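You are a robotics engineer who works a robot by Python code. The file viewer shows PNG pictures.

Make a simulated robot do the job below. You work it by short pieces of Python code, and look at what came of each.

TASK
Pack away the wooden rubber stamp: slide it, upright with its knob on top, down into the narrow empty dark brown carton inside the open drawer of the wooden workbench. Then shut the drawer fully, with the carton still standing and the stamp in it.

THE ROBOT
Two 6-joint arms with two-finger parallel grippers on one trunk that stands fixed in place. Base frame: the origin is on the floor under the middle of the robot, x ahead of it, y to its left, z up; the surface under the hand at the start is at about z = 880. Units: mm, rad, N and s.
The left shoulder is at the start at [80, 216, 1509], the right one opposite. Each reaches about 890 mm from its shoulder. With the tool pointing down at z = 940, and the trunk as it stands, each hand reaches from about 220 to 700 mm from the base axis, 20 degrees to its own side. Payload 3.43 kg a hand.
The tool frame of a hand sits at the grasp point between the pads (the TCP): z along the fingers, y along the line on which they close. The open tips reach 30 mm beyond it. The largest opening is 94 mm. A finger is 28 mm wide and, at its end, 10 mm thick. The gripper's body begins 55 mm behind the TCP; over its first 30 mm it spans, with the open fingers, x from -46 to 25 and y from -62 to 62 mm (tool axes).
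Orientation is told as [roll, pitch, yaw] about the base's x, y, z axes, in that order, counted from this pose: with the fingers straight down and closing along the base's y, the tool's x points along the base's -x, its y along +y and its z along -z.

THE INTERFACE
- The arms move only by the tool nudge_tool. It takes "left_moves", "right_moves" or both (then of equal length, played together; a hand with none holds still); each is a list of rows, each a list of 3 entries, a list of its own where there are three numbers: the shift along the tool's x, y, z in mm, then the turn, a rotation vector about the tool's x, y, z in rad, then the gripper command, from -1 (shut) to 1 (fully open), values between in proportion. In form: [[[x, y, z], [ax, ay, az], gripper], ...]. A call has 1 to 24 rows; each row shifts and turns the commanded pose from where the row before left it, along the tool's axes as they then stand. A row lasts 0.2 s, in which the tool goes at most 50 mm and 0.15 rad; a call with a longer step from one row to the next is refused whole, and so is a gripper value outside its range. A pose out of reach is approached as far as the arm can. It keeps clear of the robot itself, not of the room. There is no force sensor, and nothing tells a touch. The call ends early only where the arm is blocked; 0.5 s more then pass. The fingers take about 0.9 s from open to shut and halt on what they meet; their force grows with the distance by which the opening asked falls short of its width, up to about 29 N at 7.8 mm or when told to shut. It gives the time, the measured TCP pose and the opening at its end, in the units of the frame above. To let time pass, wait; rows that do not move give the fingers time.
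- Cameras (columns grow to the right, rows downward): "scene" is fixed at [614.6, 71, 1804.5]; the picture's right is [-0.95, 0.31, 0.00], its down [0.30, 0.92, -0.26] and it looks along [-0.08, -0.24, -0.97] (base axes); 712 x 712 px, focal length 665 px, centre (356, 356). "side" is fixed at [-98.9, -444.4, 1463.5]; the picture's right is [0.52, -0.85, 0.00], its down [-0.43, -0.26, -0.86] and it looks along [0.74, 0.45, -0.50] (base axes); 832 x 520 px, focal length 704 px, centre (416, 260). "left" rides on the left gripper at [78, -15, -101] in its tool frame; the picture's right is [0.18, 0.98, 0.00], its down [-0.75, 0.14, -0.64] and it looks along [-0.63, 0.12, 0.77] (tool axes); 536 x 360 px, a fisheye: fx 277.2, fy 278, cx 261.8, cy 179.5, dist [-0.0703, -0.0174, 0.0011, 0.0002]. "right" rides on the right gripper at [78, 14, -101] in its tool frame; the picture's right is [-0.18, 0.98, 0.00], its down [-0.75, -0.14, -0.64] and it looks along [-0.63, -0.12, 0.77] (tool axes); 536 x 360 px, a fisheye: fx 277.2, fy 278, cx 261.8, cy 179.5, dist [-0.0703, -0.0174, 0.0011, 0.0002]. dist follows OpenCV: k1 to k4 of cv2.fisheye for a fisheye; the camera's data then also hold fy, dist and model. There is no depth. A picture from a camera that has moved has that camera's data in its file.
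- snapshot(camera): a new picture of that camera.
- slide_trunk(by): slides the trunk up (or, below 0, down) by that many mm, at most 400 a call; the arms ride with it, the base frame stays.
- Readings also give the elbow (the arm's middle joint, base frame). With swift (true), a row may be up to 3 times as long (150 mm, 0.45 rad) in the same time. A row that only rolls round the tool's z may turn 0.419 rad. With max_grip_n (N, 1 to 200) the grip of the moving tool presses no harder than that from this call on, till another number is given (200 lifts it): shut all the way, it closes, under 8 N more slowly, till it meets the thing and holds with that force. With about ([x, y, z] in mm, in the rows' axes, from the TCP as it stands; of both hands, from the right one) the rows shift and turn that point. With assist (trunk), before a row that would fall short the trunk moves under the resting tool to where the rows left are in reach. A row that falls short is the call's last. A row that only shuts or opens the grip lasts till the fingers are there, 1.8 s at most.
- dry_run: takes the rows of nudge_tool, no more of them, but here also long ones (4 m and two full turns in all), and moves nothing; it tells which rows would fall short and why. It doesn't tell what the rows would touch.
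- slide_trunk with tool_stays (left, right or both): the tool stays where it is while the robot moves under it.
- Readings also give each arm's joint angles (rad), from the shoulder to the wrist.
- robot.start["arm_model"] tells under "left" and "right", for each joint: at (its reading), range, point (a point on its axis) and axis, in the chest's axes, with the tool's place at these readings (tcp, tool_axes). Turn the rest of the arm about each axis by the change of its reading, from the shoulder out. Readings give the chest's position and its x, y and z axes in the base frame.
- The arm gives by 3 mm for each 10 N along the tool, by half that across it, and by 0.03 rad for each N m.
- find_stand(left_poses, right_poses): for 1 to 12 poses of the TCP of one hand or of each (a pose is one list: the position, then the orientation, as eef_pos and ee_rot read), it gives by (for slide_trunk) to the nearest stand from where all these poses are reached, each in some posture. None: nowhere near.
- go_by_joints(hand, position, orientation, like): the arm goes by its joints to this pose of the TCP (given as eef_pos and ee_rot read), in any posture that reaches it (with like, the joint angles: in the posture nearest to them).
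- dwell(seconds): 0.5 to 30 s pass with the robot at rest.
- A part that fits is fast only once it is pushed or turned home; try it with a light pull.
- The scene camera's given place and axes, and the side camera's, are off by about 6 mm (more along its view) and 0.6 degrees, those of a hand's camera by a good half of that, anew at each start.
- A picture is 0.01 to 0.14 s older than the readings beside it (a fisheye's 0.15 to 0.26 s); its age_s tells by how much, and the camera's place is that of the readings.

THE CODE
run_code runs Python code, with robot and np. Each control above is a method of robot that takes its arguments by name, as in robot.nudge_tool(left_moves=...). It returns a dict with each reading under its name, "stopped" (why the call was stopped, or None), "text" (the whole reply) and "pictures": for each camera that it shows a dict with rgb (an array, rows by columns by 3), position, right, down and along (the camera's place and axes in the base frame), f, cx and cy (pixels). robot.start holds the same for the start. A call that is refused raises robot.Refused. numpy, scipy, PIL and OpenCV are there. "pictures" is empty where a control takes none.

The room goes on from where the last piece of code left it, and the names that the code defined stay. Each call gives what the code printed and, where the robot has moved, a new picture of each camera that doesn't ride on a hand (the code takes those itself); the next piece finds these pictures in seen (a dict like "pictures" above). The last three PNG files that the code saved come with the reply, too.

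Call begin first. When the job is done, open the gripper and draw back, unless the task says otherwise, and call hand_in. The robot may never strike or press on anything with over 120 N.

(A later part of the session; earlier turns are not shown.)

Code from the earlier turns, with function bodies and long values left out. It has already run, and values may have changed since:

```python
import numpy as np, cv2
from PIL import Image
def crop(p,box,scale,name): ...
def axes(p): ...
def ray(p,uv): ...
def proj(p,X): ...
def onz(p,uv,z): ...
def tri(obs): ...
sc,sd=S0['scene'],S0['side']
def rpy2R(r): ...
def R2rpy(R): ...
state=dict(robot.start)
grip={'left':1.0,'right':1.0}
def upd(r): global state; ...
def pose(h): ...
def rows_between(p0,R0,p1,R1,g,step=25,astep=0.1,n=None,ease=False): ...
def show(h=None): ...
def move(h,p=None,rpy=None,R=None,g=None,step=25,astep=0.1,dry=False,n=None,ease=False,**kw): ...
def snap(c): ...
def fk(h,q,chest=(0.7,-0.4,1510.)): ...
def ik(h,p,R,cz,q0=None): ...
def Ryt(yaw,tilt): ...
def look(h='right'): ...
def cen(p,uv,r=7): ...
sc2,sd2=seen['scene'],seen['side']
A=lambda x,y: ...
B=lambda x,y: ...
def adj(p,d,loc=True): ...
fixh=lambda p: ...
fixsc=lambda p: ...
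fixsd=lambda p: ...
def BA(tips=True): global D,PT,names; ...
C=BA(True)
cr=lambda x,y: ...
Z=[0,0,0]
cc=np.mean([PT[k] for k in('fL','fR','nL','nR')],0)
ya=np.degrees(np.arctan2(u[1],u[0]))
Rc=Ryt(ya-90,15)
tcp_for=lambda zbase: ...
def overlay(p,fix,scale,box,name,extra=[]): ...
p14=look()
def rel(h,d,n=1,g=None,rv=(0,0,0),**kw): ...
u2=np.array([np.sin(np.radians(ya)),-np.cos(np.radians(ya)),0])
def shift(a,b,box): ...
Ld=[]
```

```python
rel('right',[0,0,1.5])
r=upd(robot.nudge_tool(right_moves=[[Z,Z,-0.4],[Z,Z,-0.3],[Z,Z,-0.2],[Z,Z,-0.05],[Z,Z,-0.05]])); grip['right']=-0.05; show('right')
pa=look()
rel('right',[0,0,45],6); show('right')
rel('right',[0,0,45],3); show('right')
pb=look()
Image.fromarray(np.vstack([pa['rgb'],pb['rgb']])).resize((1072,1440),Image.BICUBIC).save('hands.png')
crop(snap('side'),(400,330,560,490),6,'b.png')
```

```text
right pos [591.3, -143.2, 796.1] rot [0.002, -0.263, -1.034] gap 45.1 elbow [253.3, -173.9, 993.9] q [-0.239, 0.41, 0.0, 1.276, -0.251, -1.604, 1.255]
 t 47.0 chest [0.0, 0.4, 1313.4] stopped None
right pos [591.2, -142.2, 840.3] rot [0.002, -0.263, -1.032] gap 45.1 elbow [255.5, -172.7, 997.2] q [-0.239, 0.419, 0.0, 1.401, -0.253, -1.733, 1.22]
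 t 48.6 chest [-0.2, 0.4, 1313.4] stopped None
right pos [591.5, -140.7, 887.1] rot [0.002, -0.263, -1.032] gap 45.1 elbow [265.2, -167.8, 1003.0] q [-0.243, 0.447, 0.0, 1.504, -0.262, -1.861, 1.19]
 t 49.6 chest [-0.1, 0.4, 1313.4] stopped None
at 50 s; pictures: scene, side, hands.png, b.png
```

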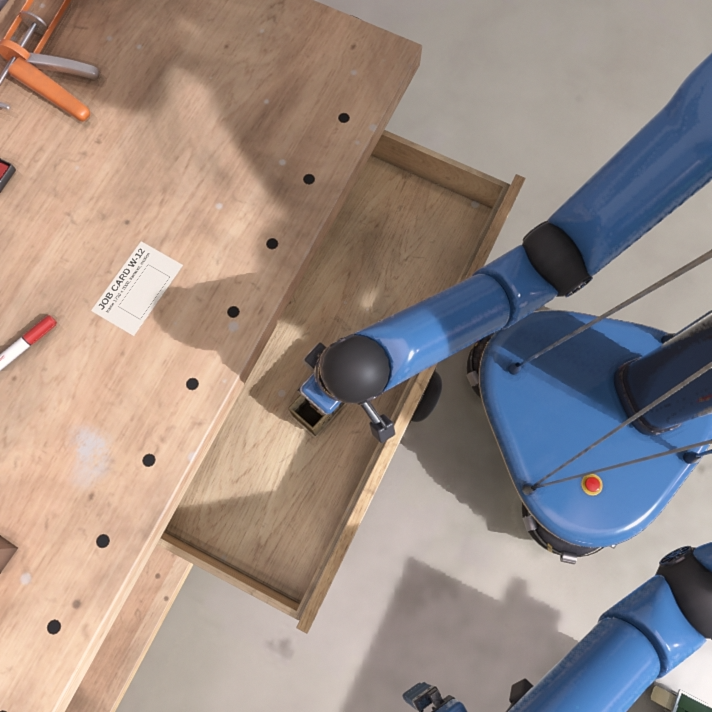

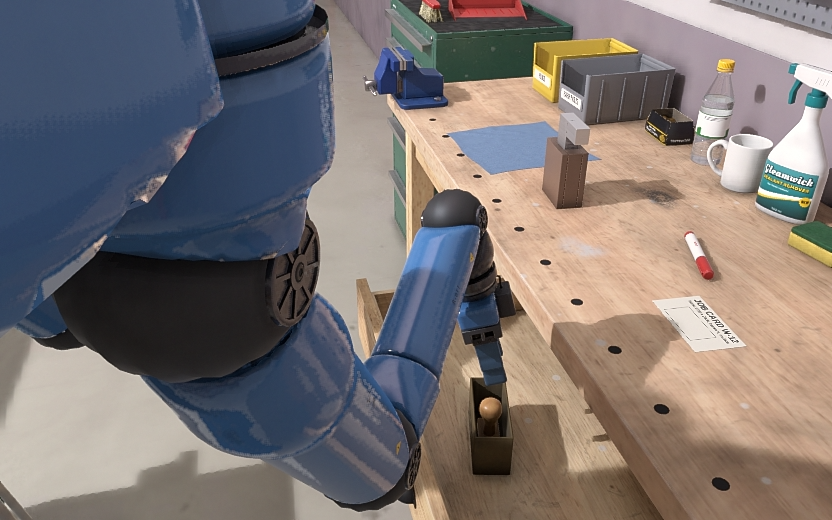

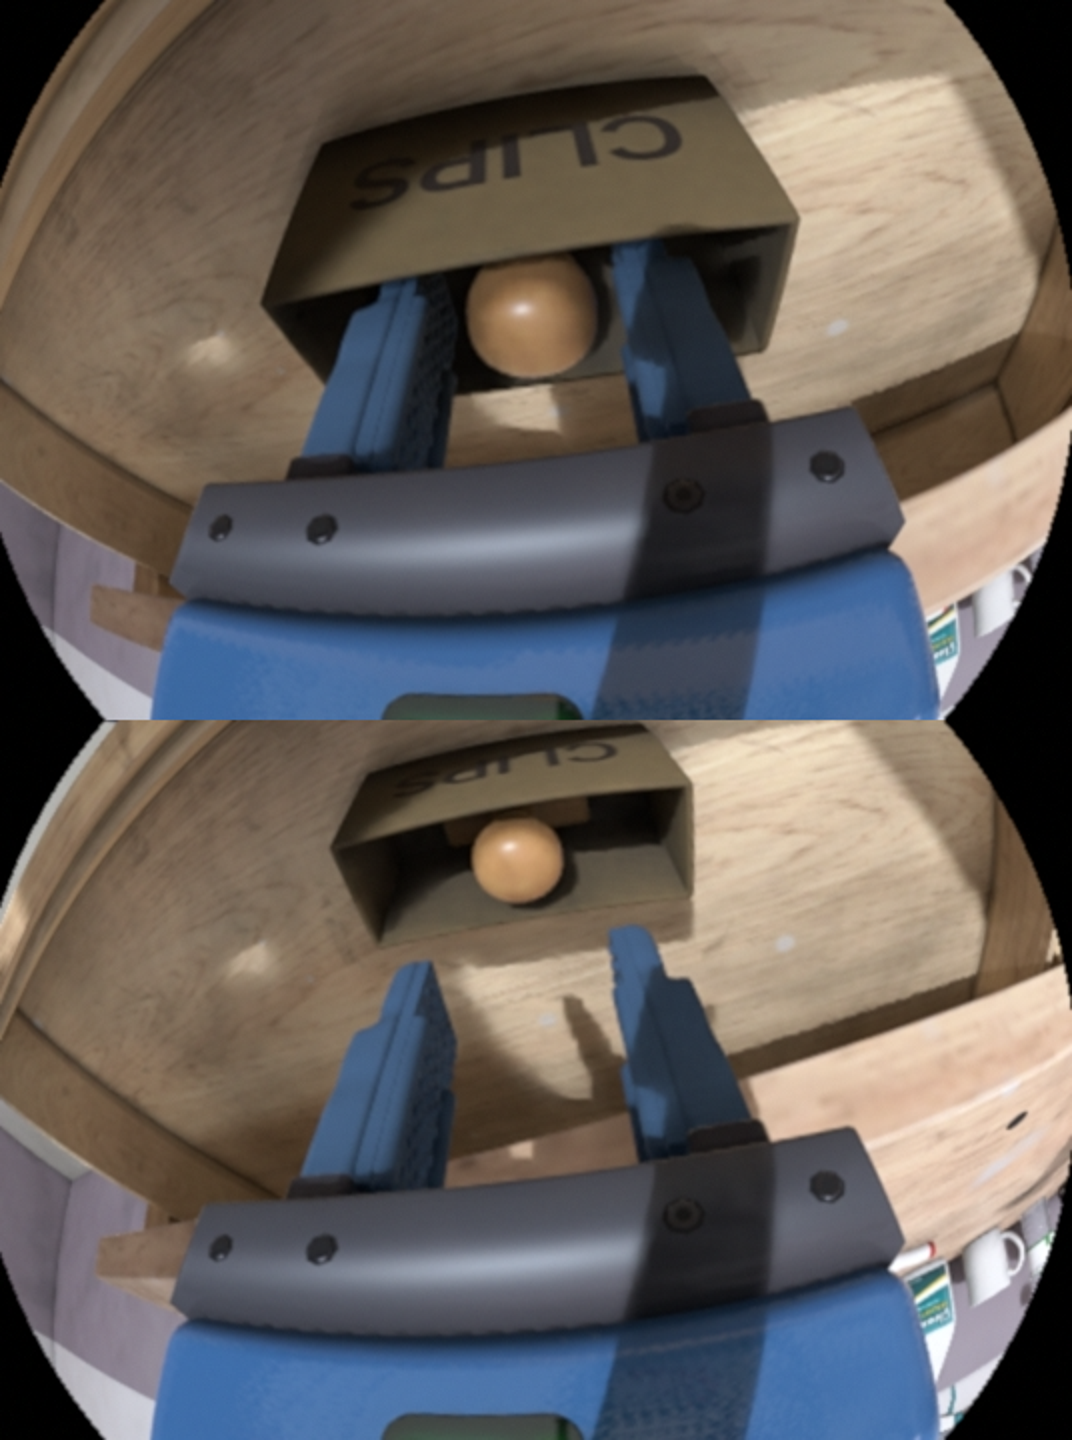

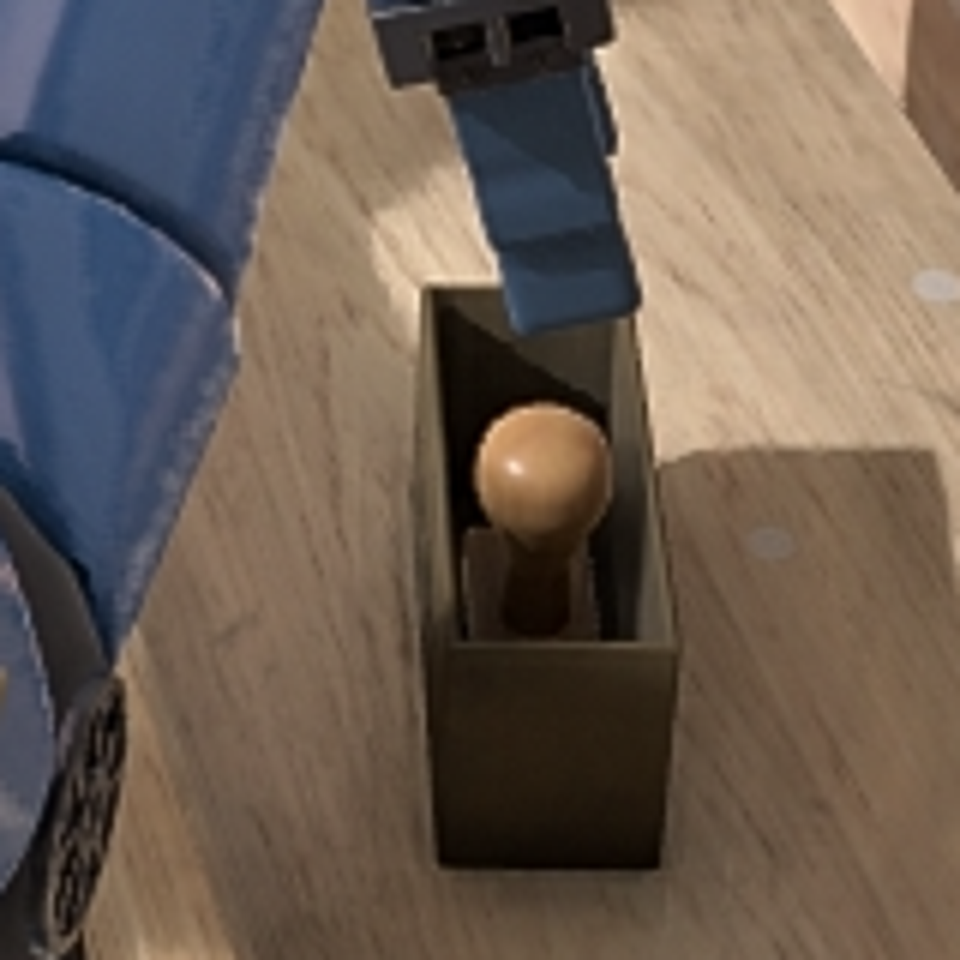

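```python
t_=PT['H-2']-PT['H5']; t_[2]=0; t_/=np.linalg.norm(t_); n_=np.array([t_[1],-t_[0],0]); print(t_*1000,n_*1000)
ntz=lambda p:np.array([p@n_,p@t_,p[2]]); W=lambda n,t,z:n*n_+t*t_+np.array([0,0,z])
r=move('left',[540,250,880],R=Ryt(-55,30),dry=True)
if 'short' not in r['text']: move('left',[540,250,880],R=Ryt(-55,30),astep=0.12)
pl1=snap('left')
Image.fromarray(pl1['rgb'][::-1,::-1]).resize((1072,720),Image.BICUBIC).save('hands.png')
crop(sc2,(140,500,340,660),5,'a.png')
crop(sd,(340,260,540,520),4,'b.png')
```

```text
[702.1 712.1   0. ] [ 712.1 -702.1    0. ]
every row is in reach
left pos [538.2, 249.5, 880.9] rot [0.005, -0.522, -0.965] gap 93.9 elbow [185.6, 245.5, 963.8] q [0.286, 0.208, 0.0, 1.772, 0.501, -1.766, -1.096]
 t 52.1 chest [-0.3, 0.3, 1313.4] stopped None
at 52 s; pictures: scene, side, hands.png, a.png, b.png
```

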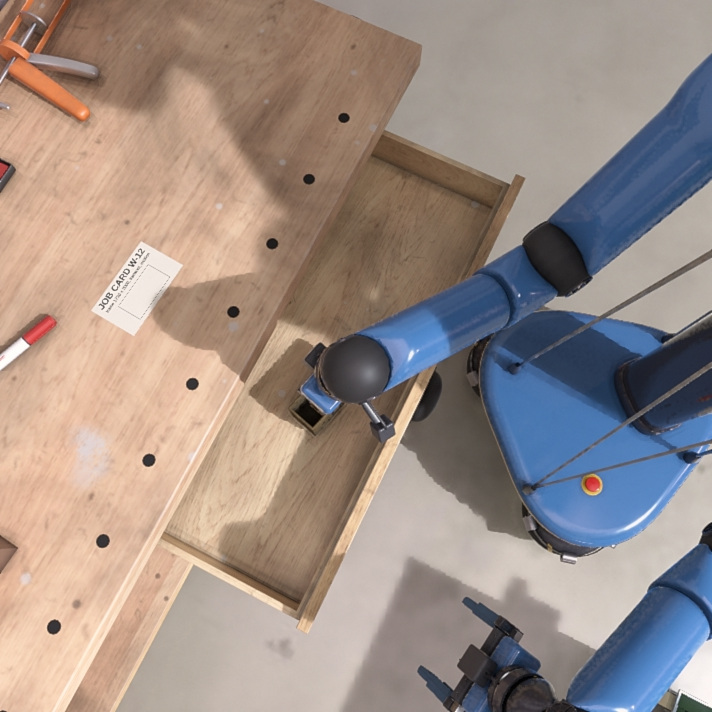

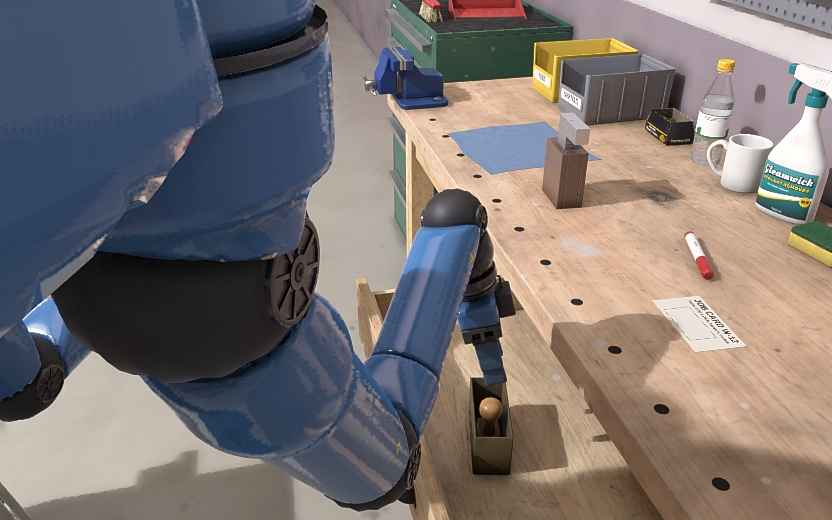

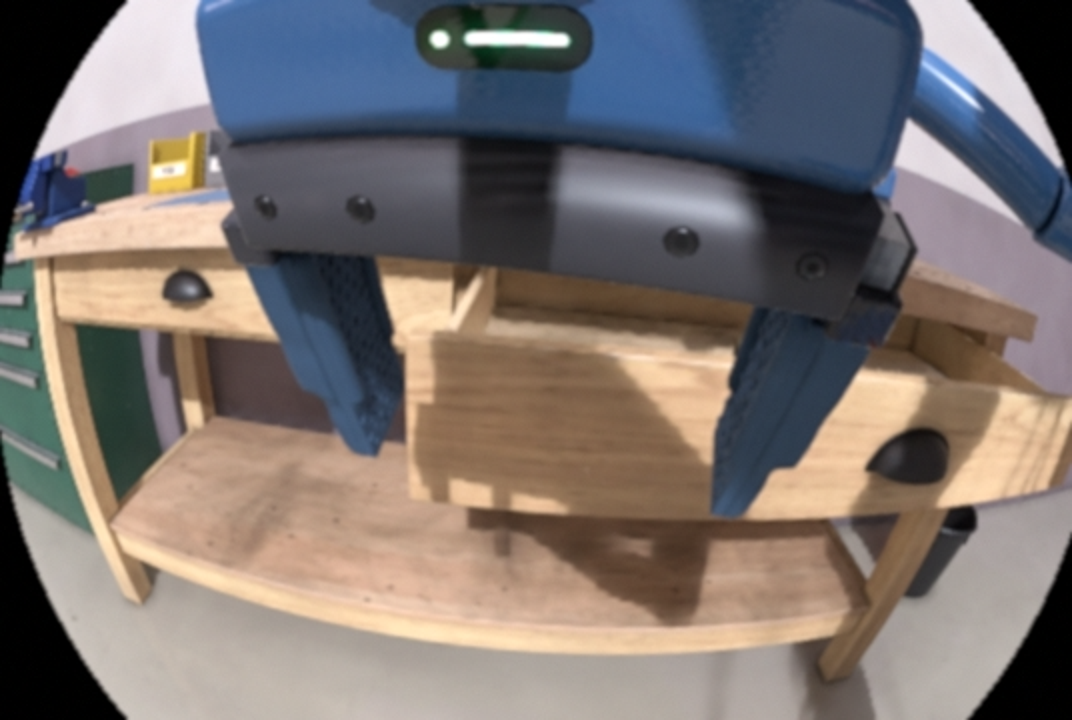

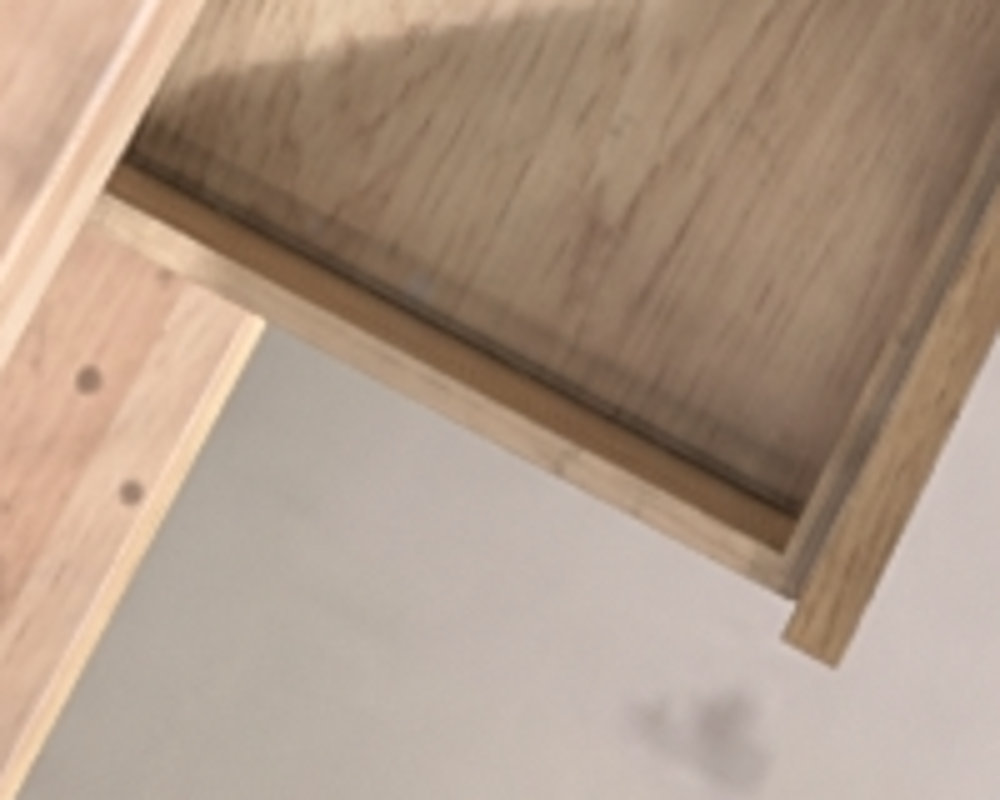

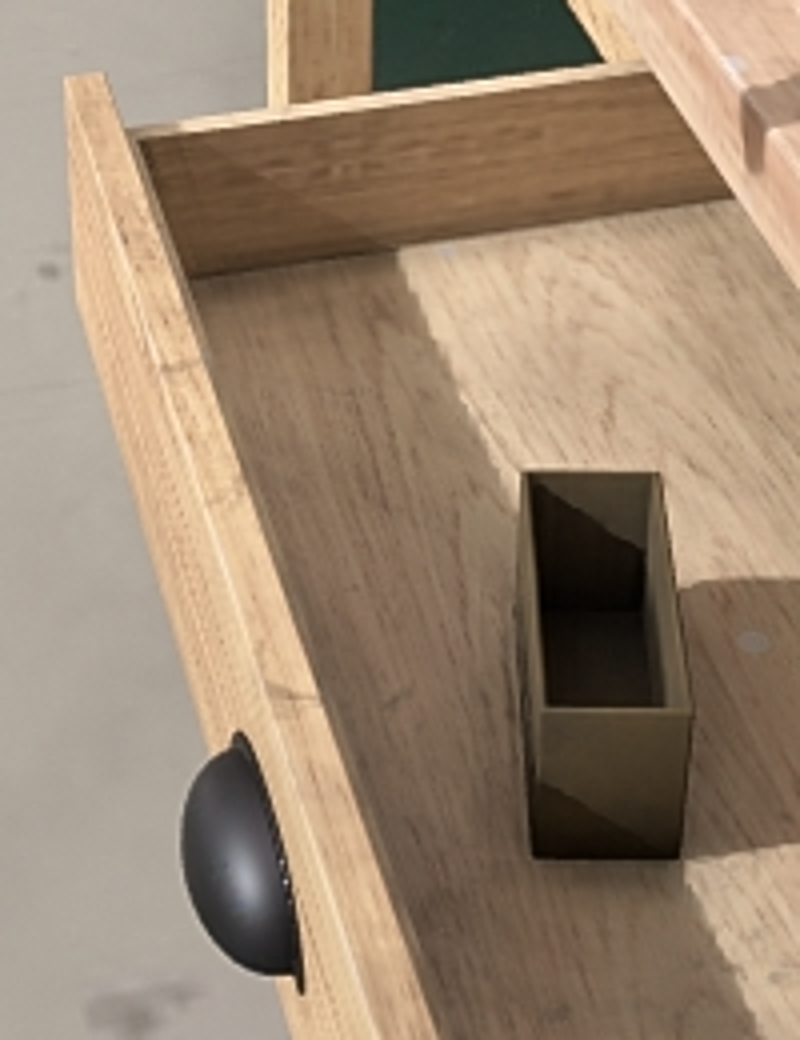

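```python
a_=lambda x,y:(140+x/5,500+y/5); b_=lambda x,y:(340+x/4,260+y/4); l_=lambda x,y:(536-x/2,360-y/2)
X,e=tri([(C['sc'],a_(836,668)),(C['sd'],b_(64,76)),(pl1,l_(407,336))]); print('front top outer',ntz(X),e); ztop=X[2]
X,e=tri([(C['sc'],a_(781,636)),(C['sd'],b_(105,72))]); print('front top inner',ntz(X),e)
X,e=tri([(pl1,l_(410,498)),(C['sd'],b_(77,312))]); print('front bottom',ntz(X),e)
print('other end',ntz(onz(C['sc'],(524.5,178),ztop)))
def onn(p,uv,n0):
    o,d=ray(p,uv); return o+d*(n0-o@n_)/(d@n_)
for uv in (b_(240,733),b_(302,992)): print('handle',ntz(onn(C['sd'],uv,387)))
print('handle tip',ntz(onz(C['sc'],(438,402),765)))
print('bench edge top',ntz(onz(C['sc'],a_(70,130),877)),'bench corner',ntz(onz(C['sc'],(421,46),877)))
print('holes',ntz(PT['H1']),'carton',ntz(cc))
for uv in [(453,264),(453,335),(58,318),(55,258)]:
    print(uv,[ntz(onn(pl1,l_(*uv),n0)) for n0 in (620,640,660)])
crop(sd2,(380,120,560,320),5,'b.png')
```

```text
front top outer [387.7 634.9 824.8] [3.5, 0.8, 3.5]
front top inner [405.4 638.4 821.7] [0.1, 0.1]
front bottom [388.7 630.6 705.9] [4.5, 4.5]
other end [ 389.2 -139.2  824.8]
handle [387.  288.9 771. ]
handle [387.  199.8 744.8]
handle tip [359.5 250.2 765. ]
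bench edge top [637.  601.8 877. ] bench corner [ 635.2 -254.   877. ]
holes [688.8 407.4 877.2] carton [523.9 313.4 786.8]
(453, 264) [array([620. , 637.8, 821.7]), array([640. , 640.6, 817.7]), array([660. , 643.3, 813.7])]
(453, 335) [array([620. , 634.8, 748.6]), array([640. , 637.5, 741.9]), array([660. , 640.1, 735.1])]
(58, 318) [array([ 620. , 1293.7,  738.6]), array([ 640. , 1321.2,  731.5]), array([ 660. , 1348.7,  724.3])]
(55, 258) [array([ 620. , 1287.3,  833.5]), array([ 640. , 1314.5,  829.9]), array([ 660. , 1341.8,  826.4])]
at 52 s; pictures: b.png
```

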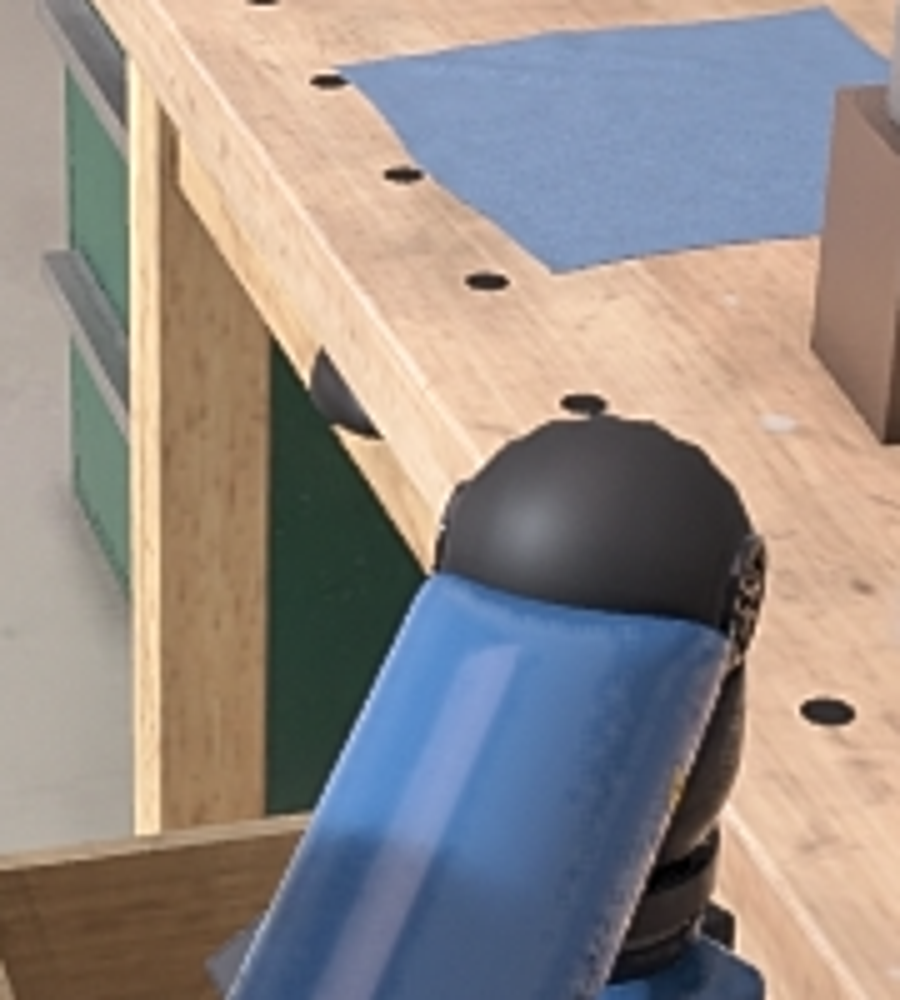

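```python
bb=lambda x,y:(380+x/5,120+y/5)
for n0 in (650,660,670,680):
    print(n0,'side z',[round(onn(C['sd'],bb(*uv),n0)[2],1) for uv in [(180,190),(310,365),(435,570)]],'left z',[round(onn(pl1,l_(*uv),n0)[2],1) for uv in [(58,318),(180,331),(275,340)]])
move('right',[640,-170,970],R=Rc,g=1.0)
Rp=Ryt(-35,30)
r=move('right',[680,-400,1010],R=Rp,dry=True)
if 'short' not in r['text']:
    move('right',[680,-400,1010],R=Rp,step=30)
    r=upd(robot.slide_trunk(by=-120,tool_stays='right')); show()
yn=np.degrees(np.arctan2(n_[1],n_[0])); Rl=Ryt(yn,65)
for n0 in (300,345,450,550,650):
    q,e,el=ik('left',W(n0,325,762),Rl,state['chest position'][2]); print(n0,np.degrees(q),round(e,1),el,ntz(el))
```

```text
650 side z [np.float64(771.5), np.float64(784.9), np.float64(779.0)] left z [np.float64(727.9), np.float64(720.3), np.float64(717.7)]
660 side z [np.float64(754.4), np.float64(768.2), np.float64(762.2)] left z [np.float64(724.3), np.float64(716.6), np.float64(713.9)]
670 side z [np.float64(737.4), np.float64(751.5), np.float64(745.3)] left z [np.float64(720.8), np.float64(712.9), np.float64(710.2)]
680 side z [np.float64(720.3), np.float64(734.7), np.float64(728.4)] left z [np.float64(717.2), np.float64(709.2), np.float64(706.4)]
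right pos [639.6, -173.6, 971.8] rot [0.0, -0.261, -1.032] gap 93.8 elbow [321.3, -176.2, 1042.3] q [-0.162, 0.635, 0.0, 1.457, -0.265, -1.981, 1.077]
 t 53.6 chest [0.0, 0.2, 1313.4] stopped None
every row is in reach
right pos [680.2, -399.3, 1009.6] rot [0.006, -0.524, -0.62] gap 93.8 elbow [319.4, -274.7, 1043.3] q [0.237, 0.635, 0.0, 1.518, -0.183, -1.658, 0.319]
 t 55.7 chest [-0.1, 0.7, 1313.4] stopped None
left pos [539.9, 251.3, 760.4] rot [0.005, -0.522, -0.959] gap 93.9 elbow [186.8, 242.9, 848.0] q [0.286, 0.208, 0.0, 1.768, 0.499, -1.763, -1.094]
right pos [680.1, -398.5, 1009.7] rot [0.006, -0.523, -0.622] gap 93.8 elbow [360.9, -283.7, 975.3] q [0.237, 0.822, 0.0, 1.59, -0.195, -1.913, 0.271]
 t 58.2 chest [0.7, 0.4, 1195.4] stopped None
300 [-15.6 -18.8   0.  116.9  39.7 -43.5 -44.2] 0.0 [  1.7 237.2 840.5] [-165.3  170.1  840.5]
345 [-20.1 -12.3   0.  111.6  34.3 -41.8 -37.9] 0.0 [ 41.7 229.4 833.6] [-131.4  192.6  833.6]
450 [-26.7   3.1   0.   95.8  26.7 -38.2 -29.4] 0.0 [131.1 189.7 835.7] [-39.9 227.1 835.7]
550 [-30.5  19.    0.   74.7  24.8 -31.8 -27.5] 0.0 [212.4 137.6 865.1] [ 54.6 247.1 865.1]
650 [-32.9  41.    0.   37.9  37.  -17.7 -40.7] 0.0 [303.2  71.  946.3] [166.1 263.4 946.3]
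at 58 s; pictures: scene, side
```

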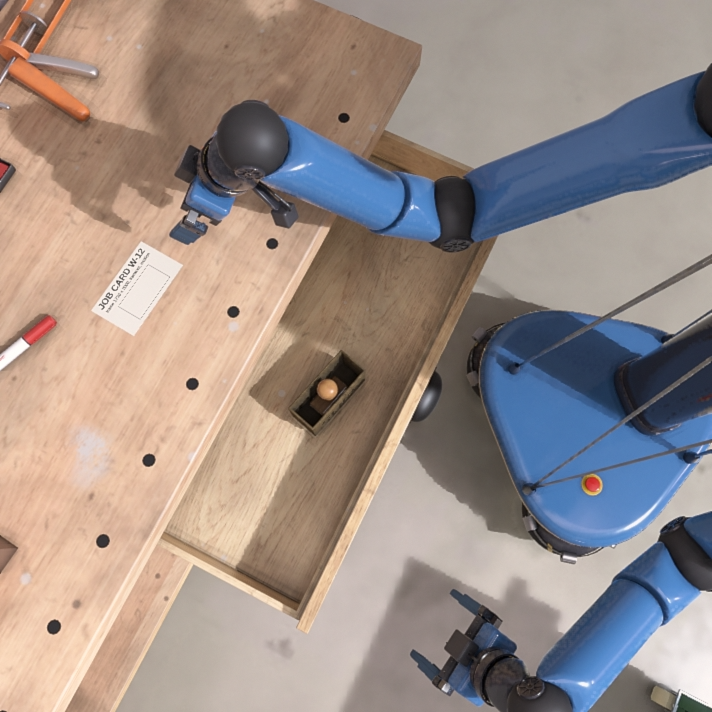

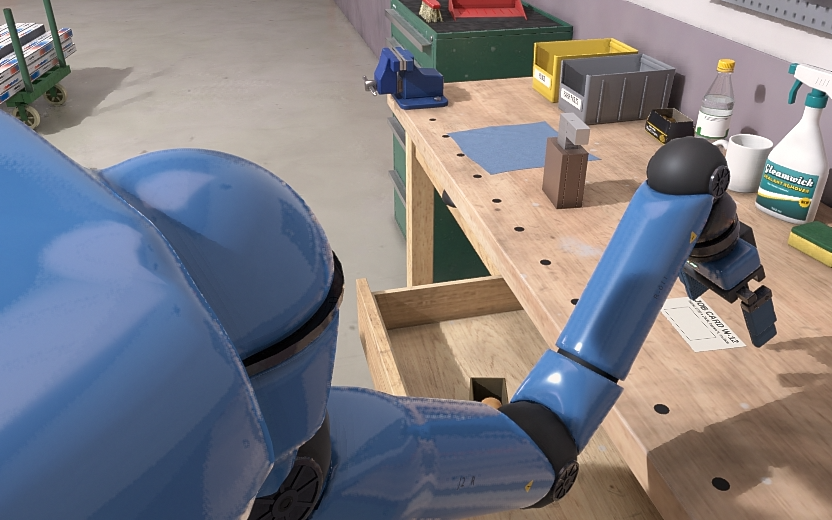

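```python
Rl=Ryt(yn,70)
for cz in (1195,1150,1120):
    q=None
    for n0 in (330,450,550,620,660,680):
        q,e,el=ik('left',W(n0,335,748),Rl,cz,q0=q); print(cz,n0,np.degrees(q),round(e,1),ntz(el))
print(robot.find_stand(left_poses=[list(W(n0,335,748))+list(R2rpy(Rl)) for n0 in (330,500,675)])['text'])
for cz in (1150,1120):
    q,e,el=ik('right',np.array([740,-400,1010.]),Ryt(-25,40),cz); print(np.degrees(q),e,ntz(el))
```

```text
1195 330 [-16.1 -14.7   0.  108.3  48.7 -36.6 -53. ] 0.0 [-143.3  182.9  835.2]
1195 450 [-24.9   2.6   0.   91.   38.5 -30.5 -41.4] 0.0 [-43.3 227.8 834.9]
1195 550 [-29.1  18.8   0.   69.5  38.5 -23.8 -41.5] 0.0 [ 52.5 250.4 864.2]
1195 620 [-31.1  33.5   0.   45.7  53.  -16.  -56.6] 0.0 [130.7 263.7 913.6]
1195 660 [ -32.1   51.     0.    12.5  116.6  -12.9 -121.5] 3.7 [203.6 275.8 995.8]
1195 680 [ -32.7   52.     0.    12.5  111.3  -10.9 -115.9] 19.5 [ 208.   273.  1001.6]
1150 330 [-16.1 -14.6   0.  116.2  41.7 -42.3 -43.9] 0.0 [-142.6  183.3  790.1]
1150 450 [-24.9   2.8   0.   98.9  31.6 -37.1 -33.1] 0.0 [-42.6 228.  790. ]
1150 550 [-29.1  18.3   0.   78.5  29.4 -30.8 -31.3] 0.0 [ 49.3 249.5 817.6]
1150 620 [-31.1  31.1   0.   58.1  33.7 -23.4 -36.1] 0.0 [119.1 260.9 859.2]
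1150 660 [-32.   41.2   0.   40.2  45.5 -16.7 -48.7] 0.0 [166.3 267.8 902.1]
1150 680 [-32.4  50.1   0.   22.8  73.6 -11.9 -77.5] 0.0 [201.1 273.3 946.3]
1120 330 [-16.1 -13.9   0.  121.1  38.1 -46.5 -38.8] 0.0 [-139.   185.3  759.5]
1120 450 [-24.9   3.4   0.  103.6  28.3 -41.7 -28.9] 0.0 [-38.8 229.4 760.6]
1120 550 [-29.1  18.5   0.   83.5  25.7 -35.5 -26.8] 0.0 [ 50.7 249.9 788.3]
1120 620 [-31.1  30.6   0.   64.3  27.6 -28.3 -29.4] 0.0 [116.7 260.3 827.3]
1120 660 [-32.   39.4   0.   49.   32.9 -22.2 -35.3] 0.0 [158.6 266.1 863.8]
1120 680 [-32.4  45.3   0.   38.1  40.3 -17.8 -43.1] 0.0 [183.2 269.5 891.5]
by: -300.0
[ 13.4  52.8   0.   84.   -7.5 -97.4   8. ] 2.621315732476151e-13 [474.9  63.9 960.7]
[  13.4   56.1    0.    83.5   -7.6 -100.1    7.6] 8.685290255253664e-13 [483.8  69.3 948.9]
at 58 s; pictures: scene, side
```

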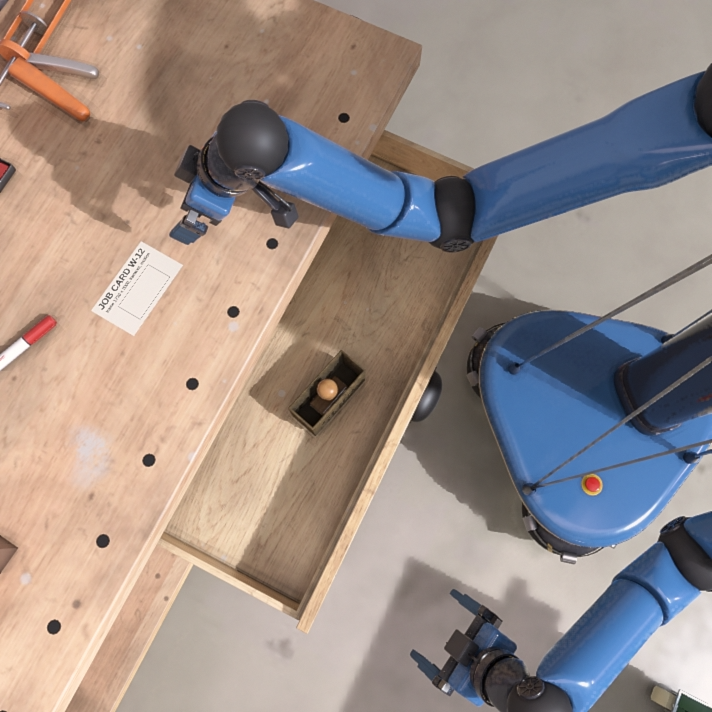

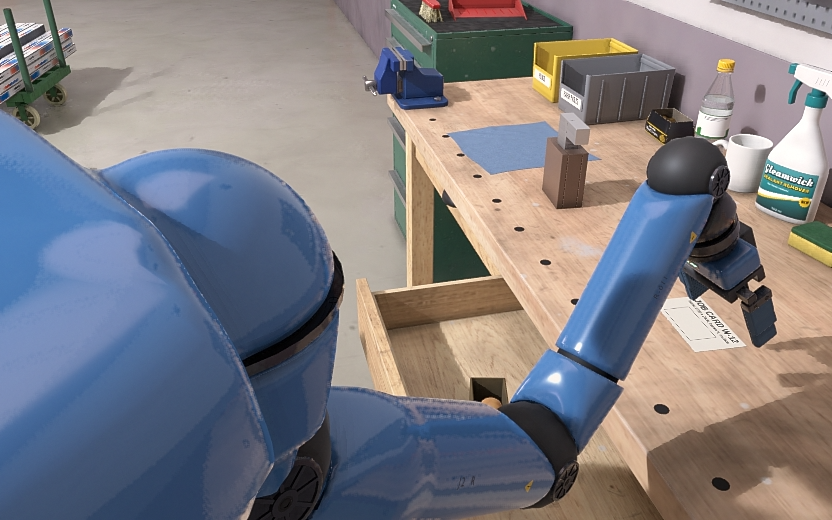

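```python
r=move('right',[770,-400,1115],R=Ryt(-25,42),dry=True)
if 'short' not in r['text']:
    move('right',[770,-400,1115],R=Ryt(-25,42),step=30)
    r=upd(robot.slide_trunk(by=-75)); show()
    r=move('left',W(300,345,748),R=Rl,g=-1,dry=True)
    if 'short' not in r['text']:
        move('left',W(300,345,748),R=Rl,g=-1,step=25)
        move('left',W(335,335,748),R=Rl,step=12)
        print(ntz(pose('left')[0]))
        move('left',W(675,335,748),R=Rl,dry=True)
pl2=snap('left')
Image.fromarray(pl2['rgb'][::-1,::-1]).resize((1072,720),Image.BICUBIC).save('hands.png')
```

```text
every row is in reach
right pos [769.7, -400.6, 1115.1] rot [-0.007, -0.728, -0.43] gap 93.8 elbow [412.3, -291.5, 1057.7] q [0.22, 1.087, 0.0, 1.314, -0.147, -1.684, 0.141]
 t 59.7 chest [0.6, 0.5, 1195.3] stopped None
left pos [540.2, 250.3, 686.1] rot [0.005, -0.522, -0.959] gap 93.9 elbow [185.7, 244.8, 771.5] q [0.286, 0.208, 0.0, 1.768, 0.499, -1.763, -1.094]
right pos [768.6, -400.3, 1039.5] rot [-0.006, -0.728, -0.432] gap 93.8 elbow [409.7, -288.6, 981.7] q [0.22, 1.084, 0.0, 1.319, -0.147, -1.682, 0.141]
 t 61.1 chest [-0.4, 0.5, 1120.4] stopped None
every row is in reach
left pos [454.0, 36.9, 750.0] rot [-0.005, -1.227, -0.779] gap 0.5 elbow [8.8, 228.8, 761.9] q [-0.182, -0.305, 0.0, 2.166, 0.771, -0.867, -0.787]
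 t 63.5 chest [-0.3, 0.4, 1120.4] stopped None
left pos [475.4, 2.1, 746.3] rot [-0.019, -1.216, -0.757] gap 0.5 elbow [36.8, 230.1, 760.3] q [-0.297, -0.227, 0.0, 2.098, 0.644, -0.806, -0.651]
 t 64.8 chest [0.1, 0.4, 1120.4] stopped None
[337.1 335.3 746.3]
every row is in reach
at 65 s; pictures: scene, side, hands.png
```

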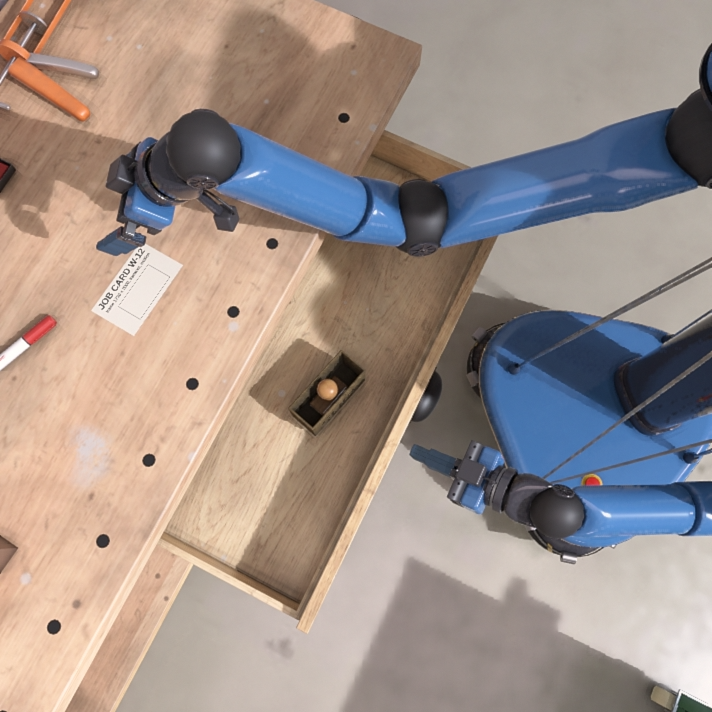

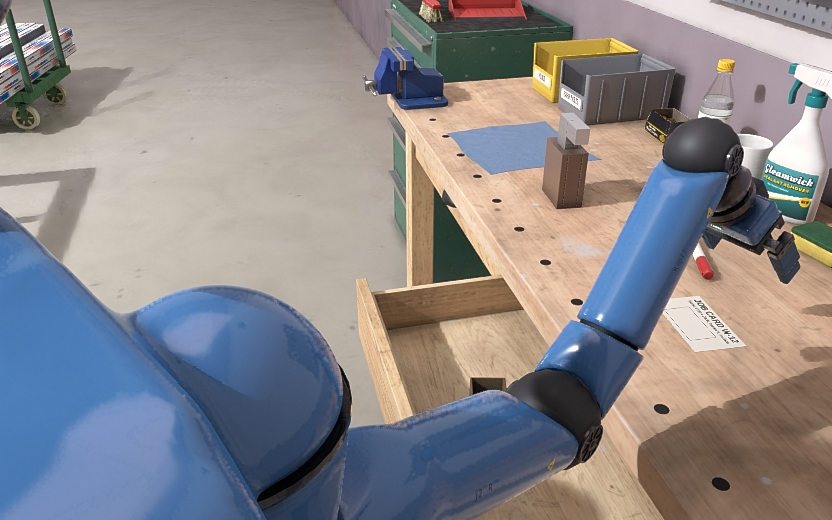

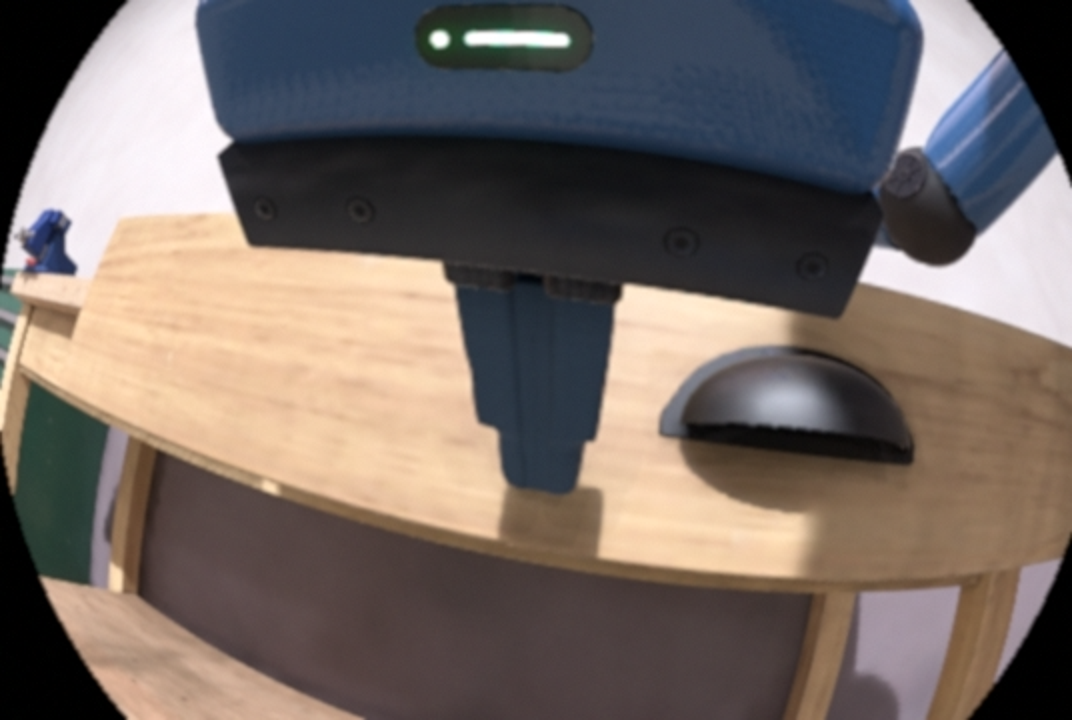

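```python
def push(steps):
    d=Rl.T@n_
    r=upd(robot.nudge_tool(left_moves=[[[float(x) for x in d*s],Z,-1] for s in steps]))
    global cmd_n
    cmd_n+=sum(steps)
    P,R=pose('left'); print('cmd',round(cmd_n,1),'at',ntz(P),state['left_ee_rot'],state['stopped'],state['left_joint angles']); return r
move('left',W(342,335,748),R=Rl,n=3)
cmd_n=ntz(pose('left')[0])[0]
push([2.5]*8+[3,3.5,4]+[4.5]*9+[4,3,2,1])
s=snap('scene'); crop(s,(160,300,480,660),3,'a.png')
```

```text
left pos [478.1, -2.1, 745.5] rot [0.015, -1.22, -0.787] gap 0.5 elbow [38.7, 227.7, 757.9] q [-0.309, -0.216, 0.0, 2.087, 0.63, -0.794, -0.648]
 t 65.7 chest [0.1, 0.4, 1120.4] stopped None
cmd 422.9 at [421.  333.4 747. ] [0.015, -1.222, -0.787] None [-0.414, -0.016, 0.0, 1.892, 0.511, -0.745, -0.525]
at 71 s; pictures: scene, side, a.png
```

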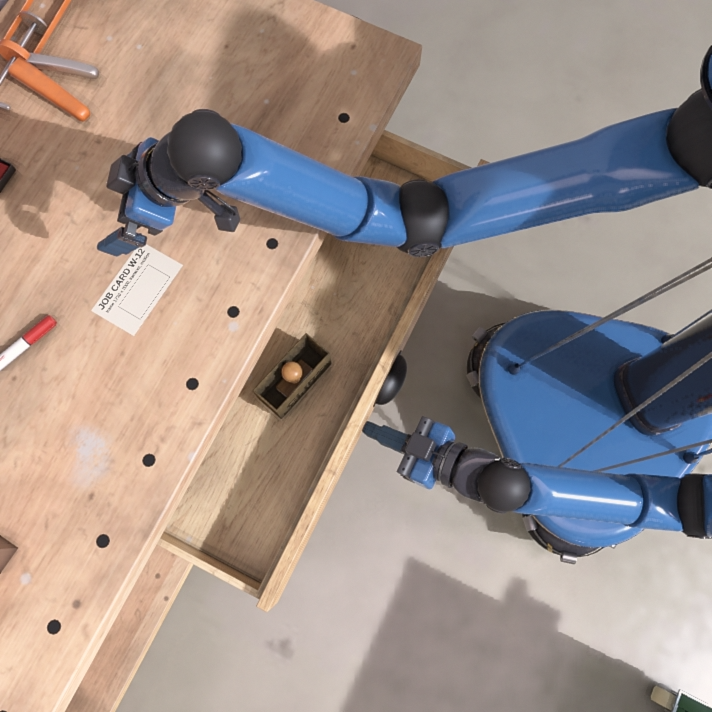

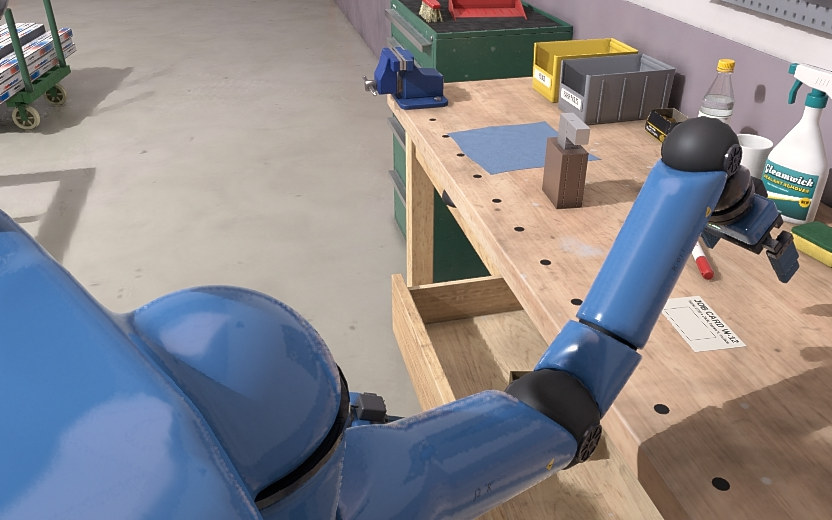

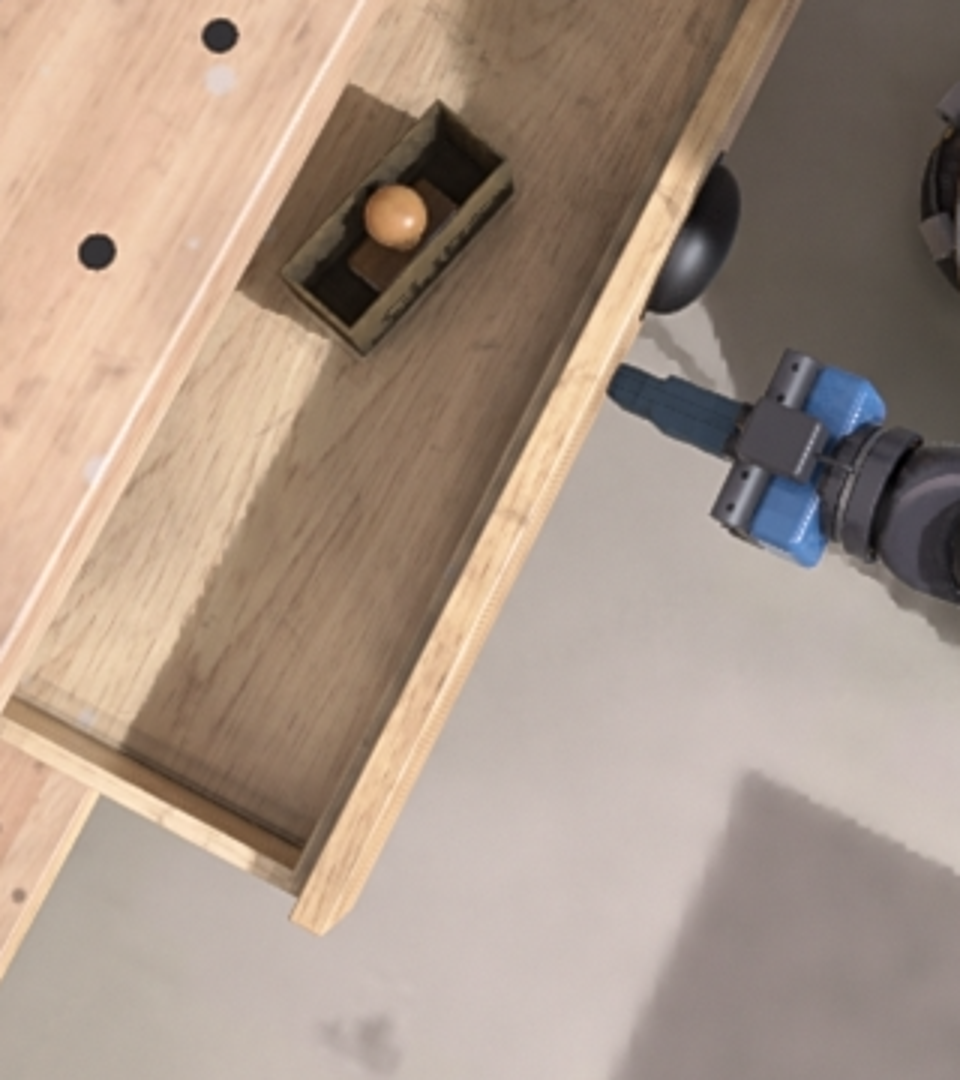

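```python
print('front',ntz(onz(C['sc'],(160+322/3,300+935/3),822)),'knob',ntz(onz(C['sc'],(160+396/3,300+217/3),782)))
push([1,2,3]+[4]*10+[3,2,1])
s=snap('scene'); crop(s,(130,280,450,640),3,'a.png')
push([1,2,3,4]+[4.5]*14+[4,3,2,1])
pl3=snap('left')
Image.fromarray(pl3['rgb'][::-1,::-1]).resize((1072,720),Image.BICUBIC).save('hands.png')
```

```text
front [450.7 638.4 822. ] knob [587.2 313.2 782. ]
cmd 474.9 at [473.  334.7 746.8] [0.015, -1.222, -0.787] None [-0.461, 0.119, 0.0, 1.735, 0.464, -0.702, -0.482]
cmd 557.9 at [555.4 333.6 746.8] [0.014, -1.222, -0.787] None [-0.515, 0.337, 0.0, 1.435, 0.435, -0.606, -0.461]
at 79 s; pictures: scene, side, a.png, hands.png
```

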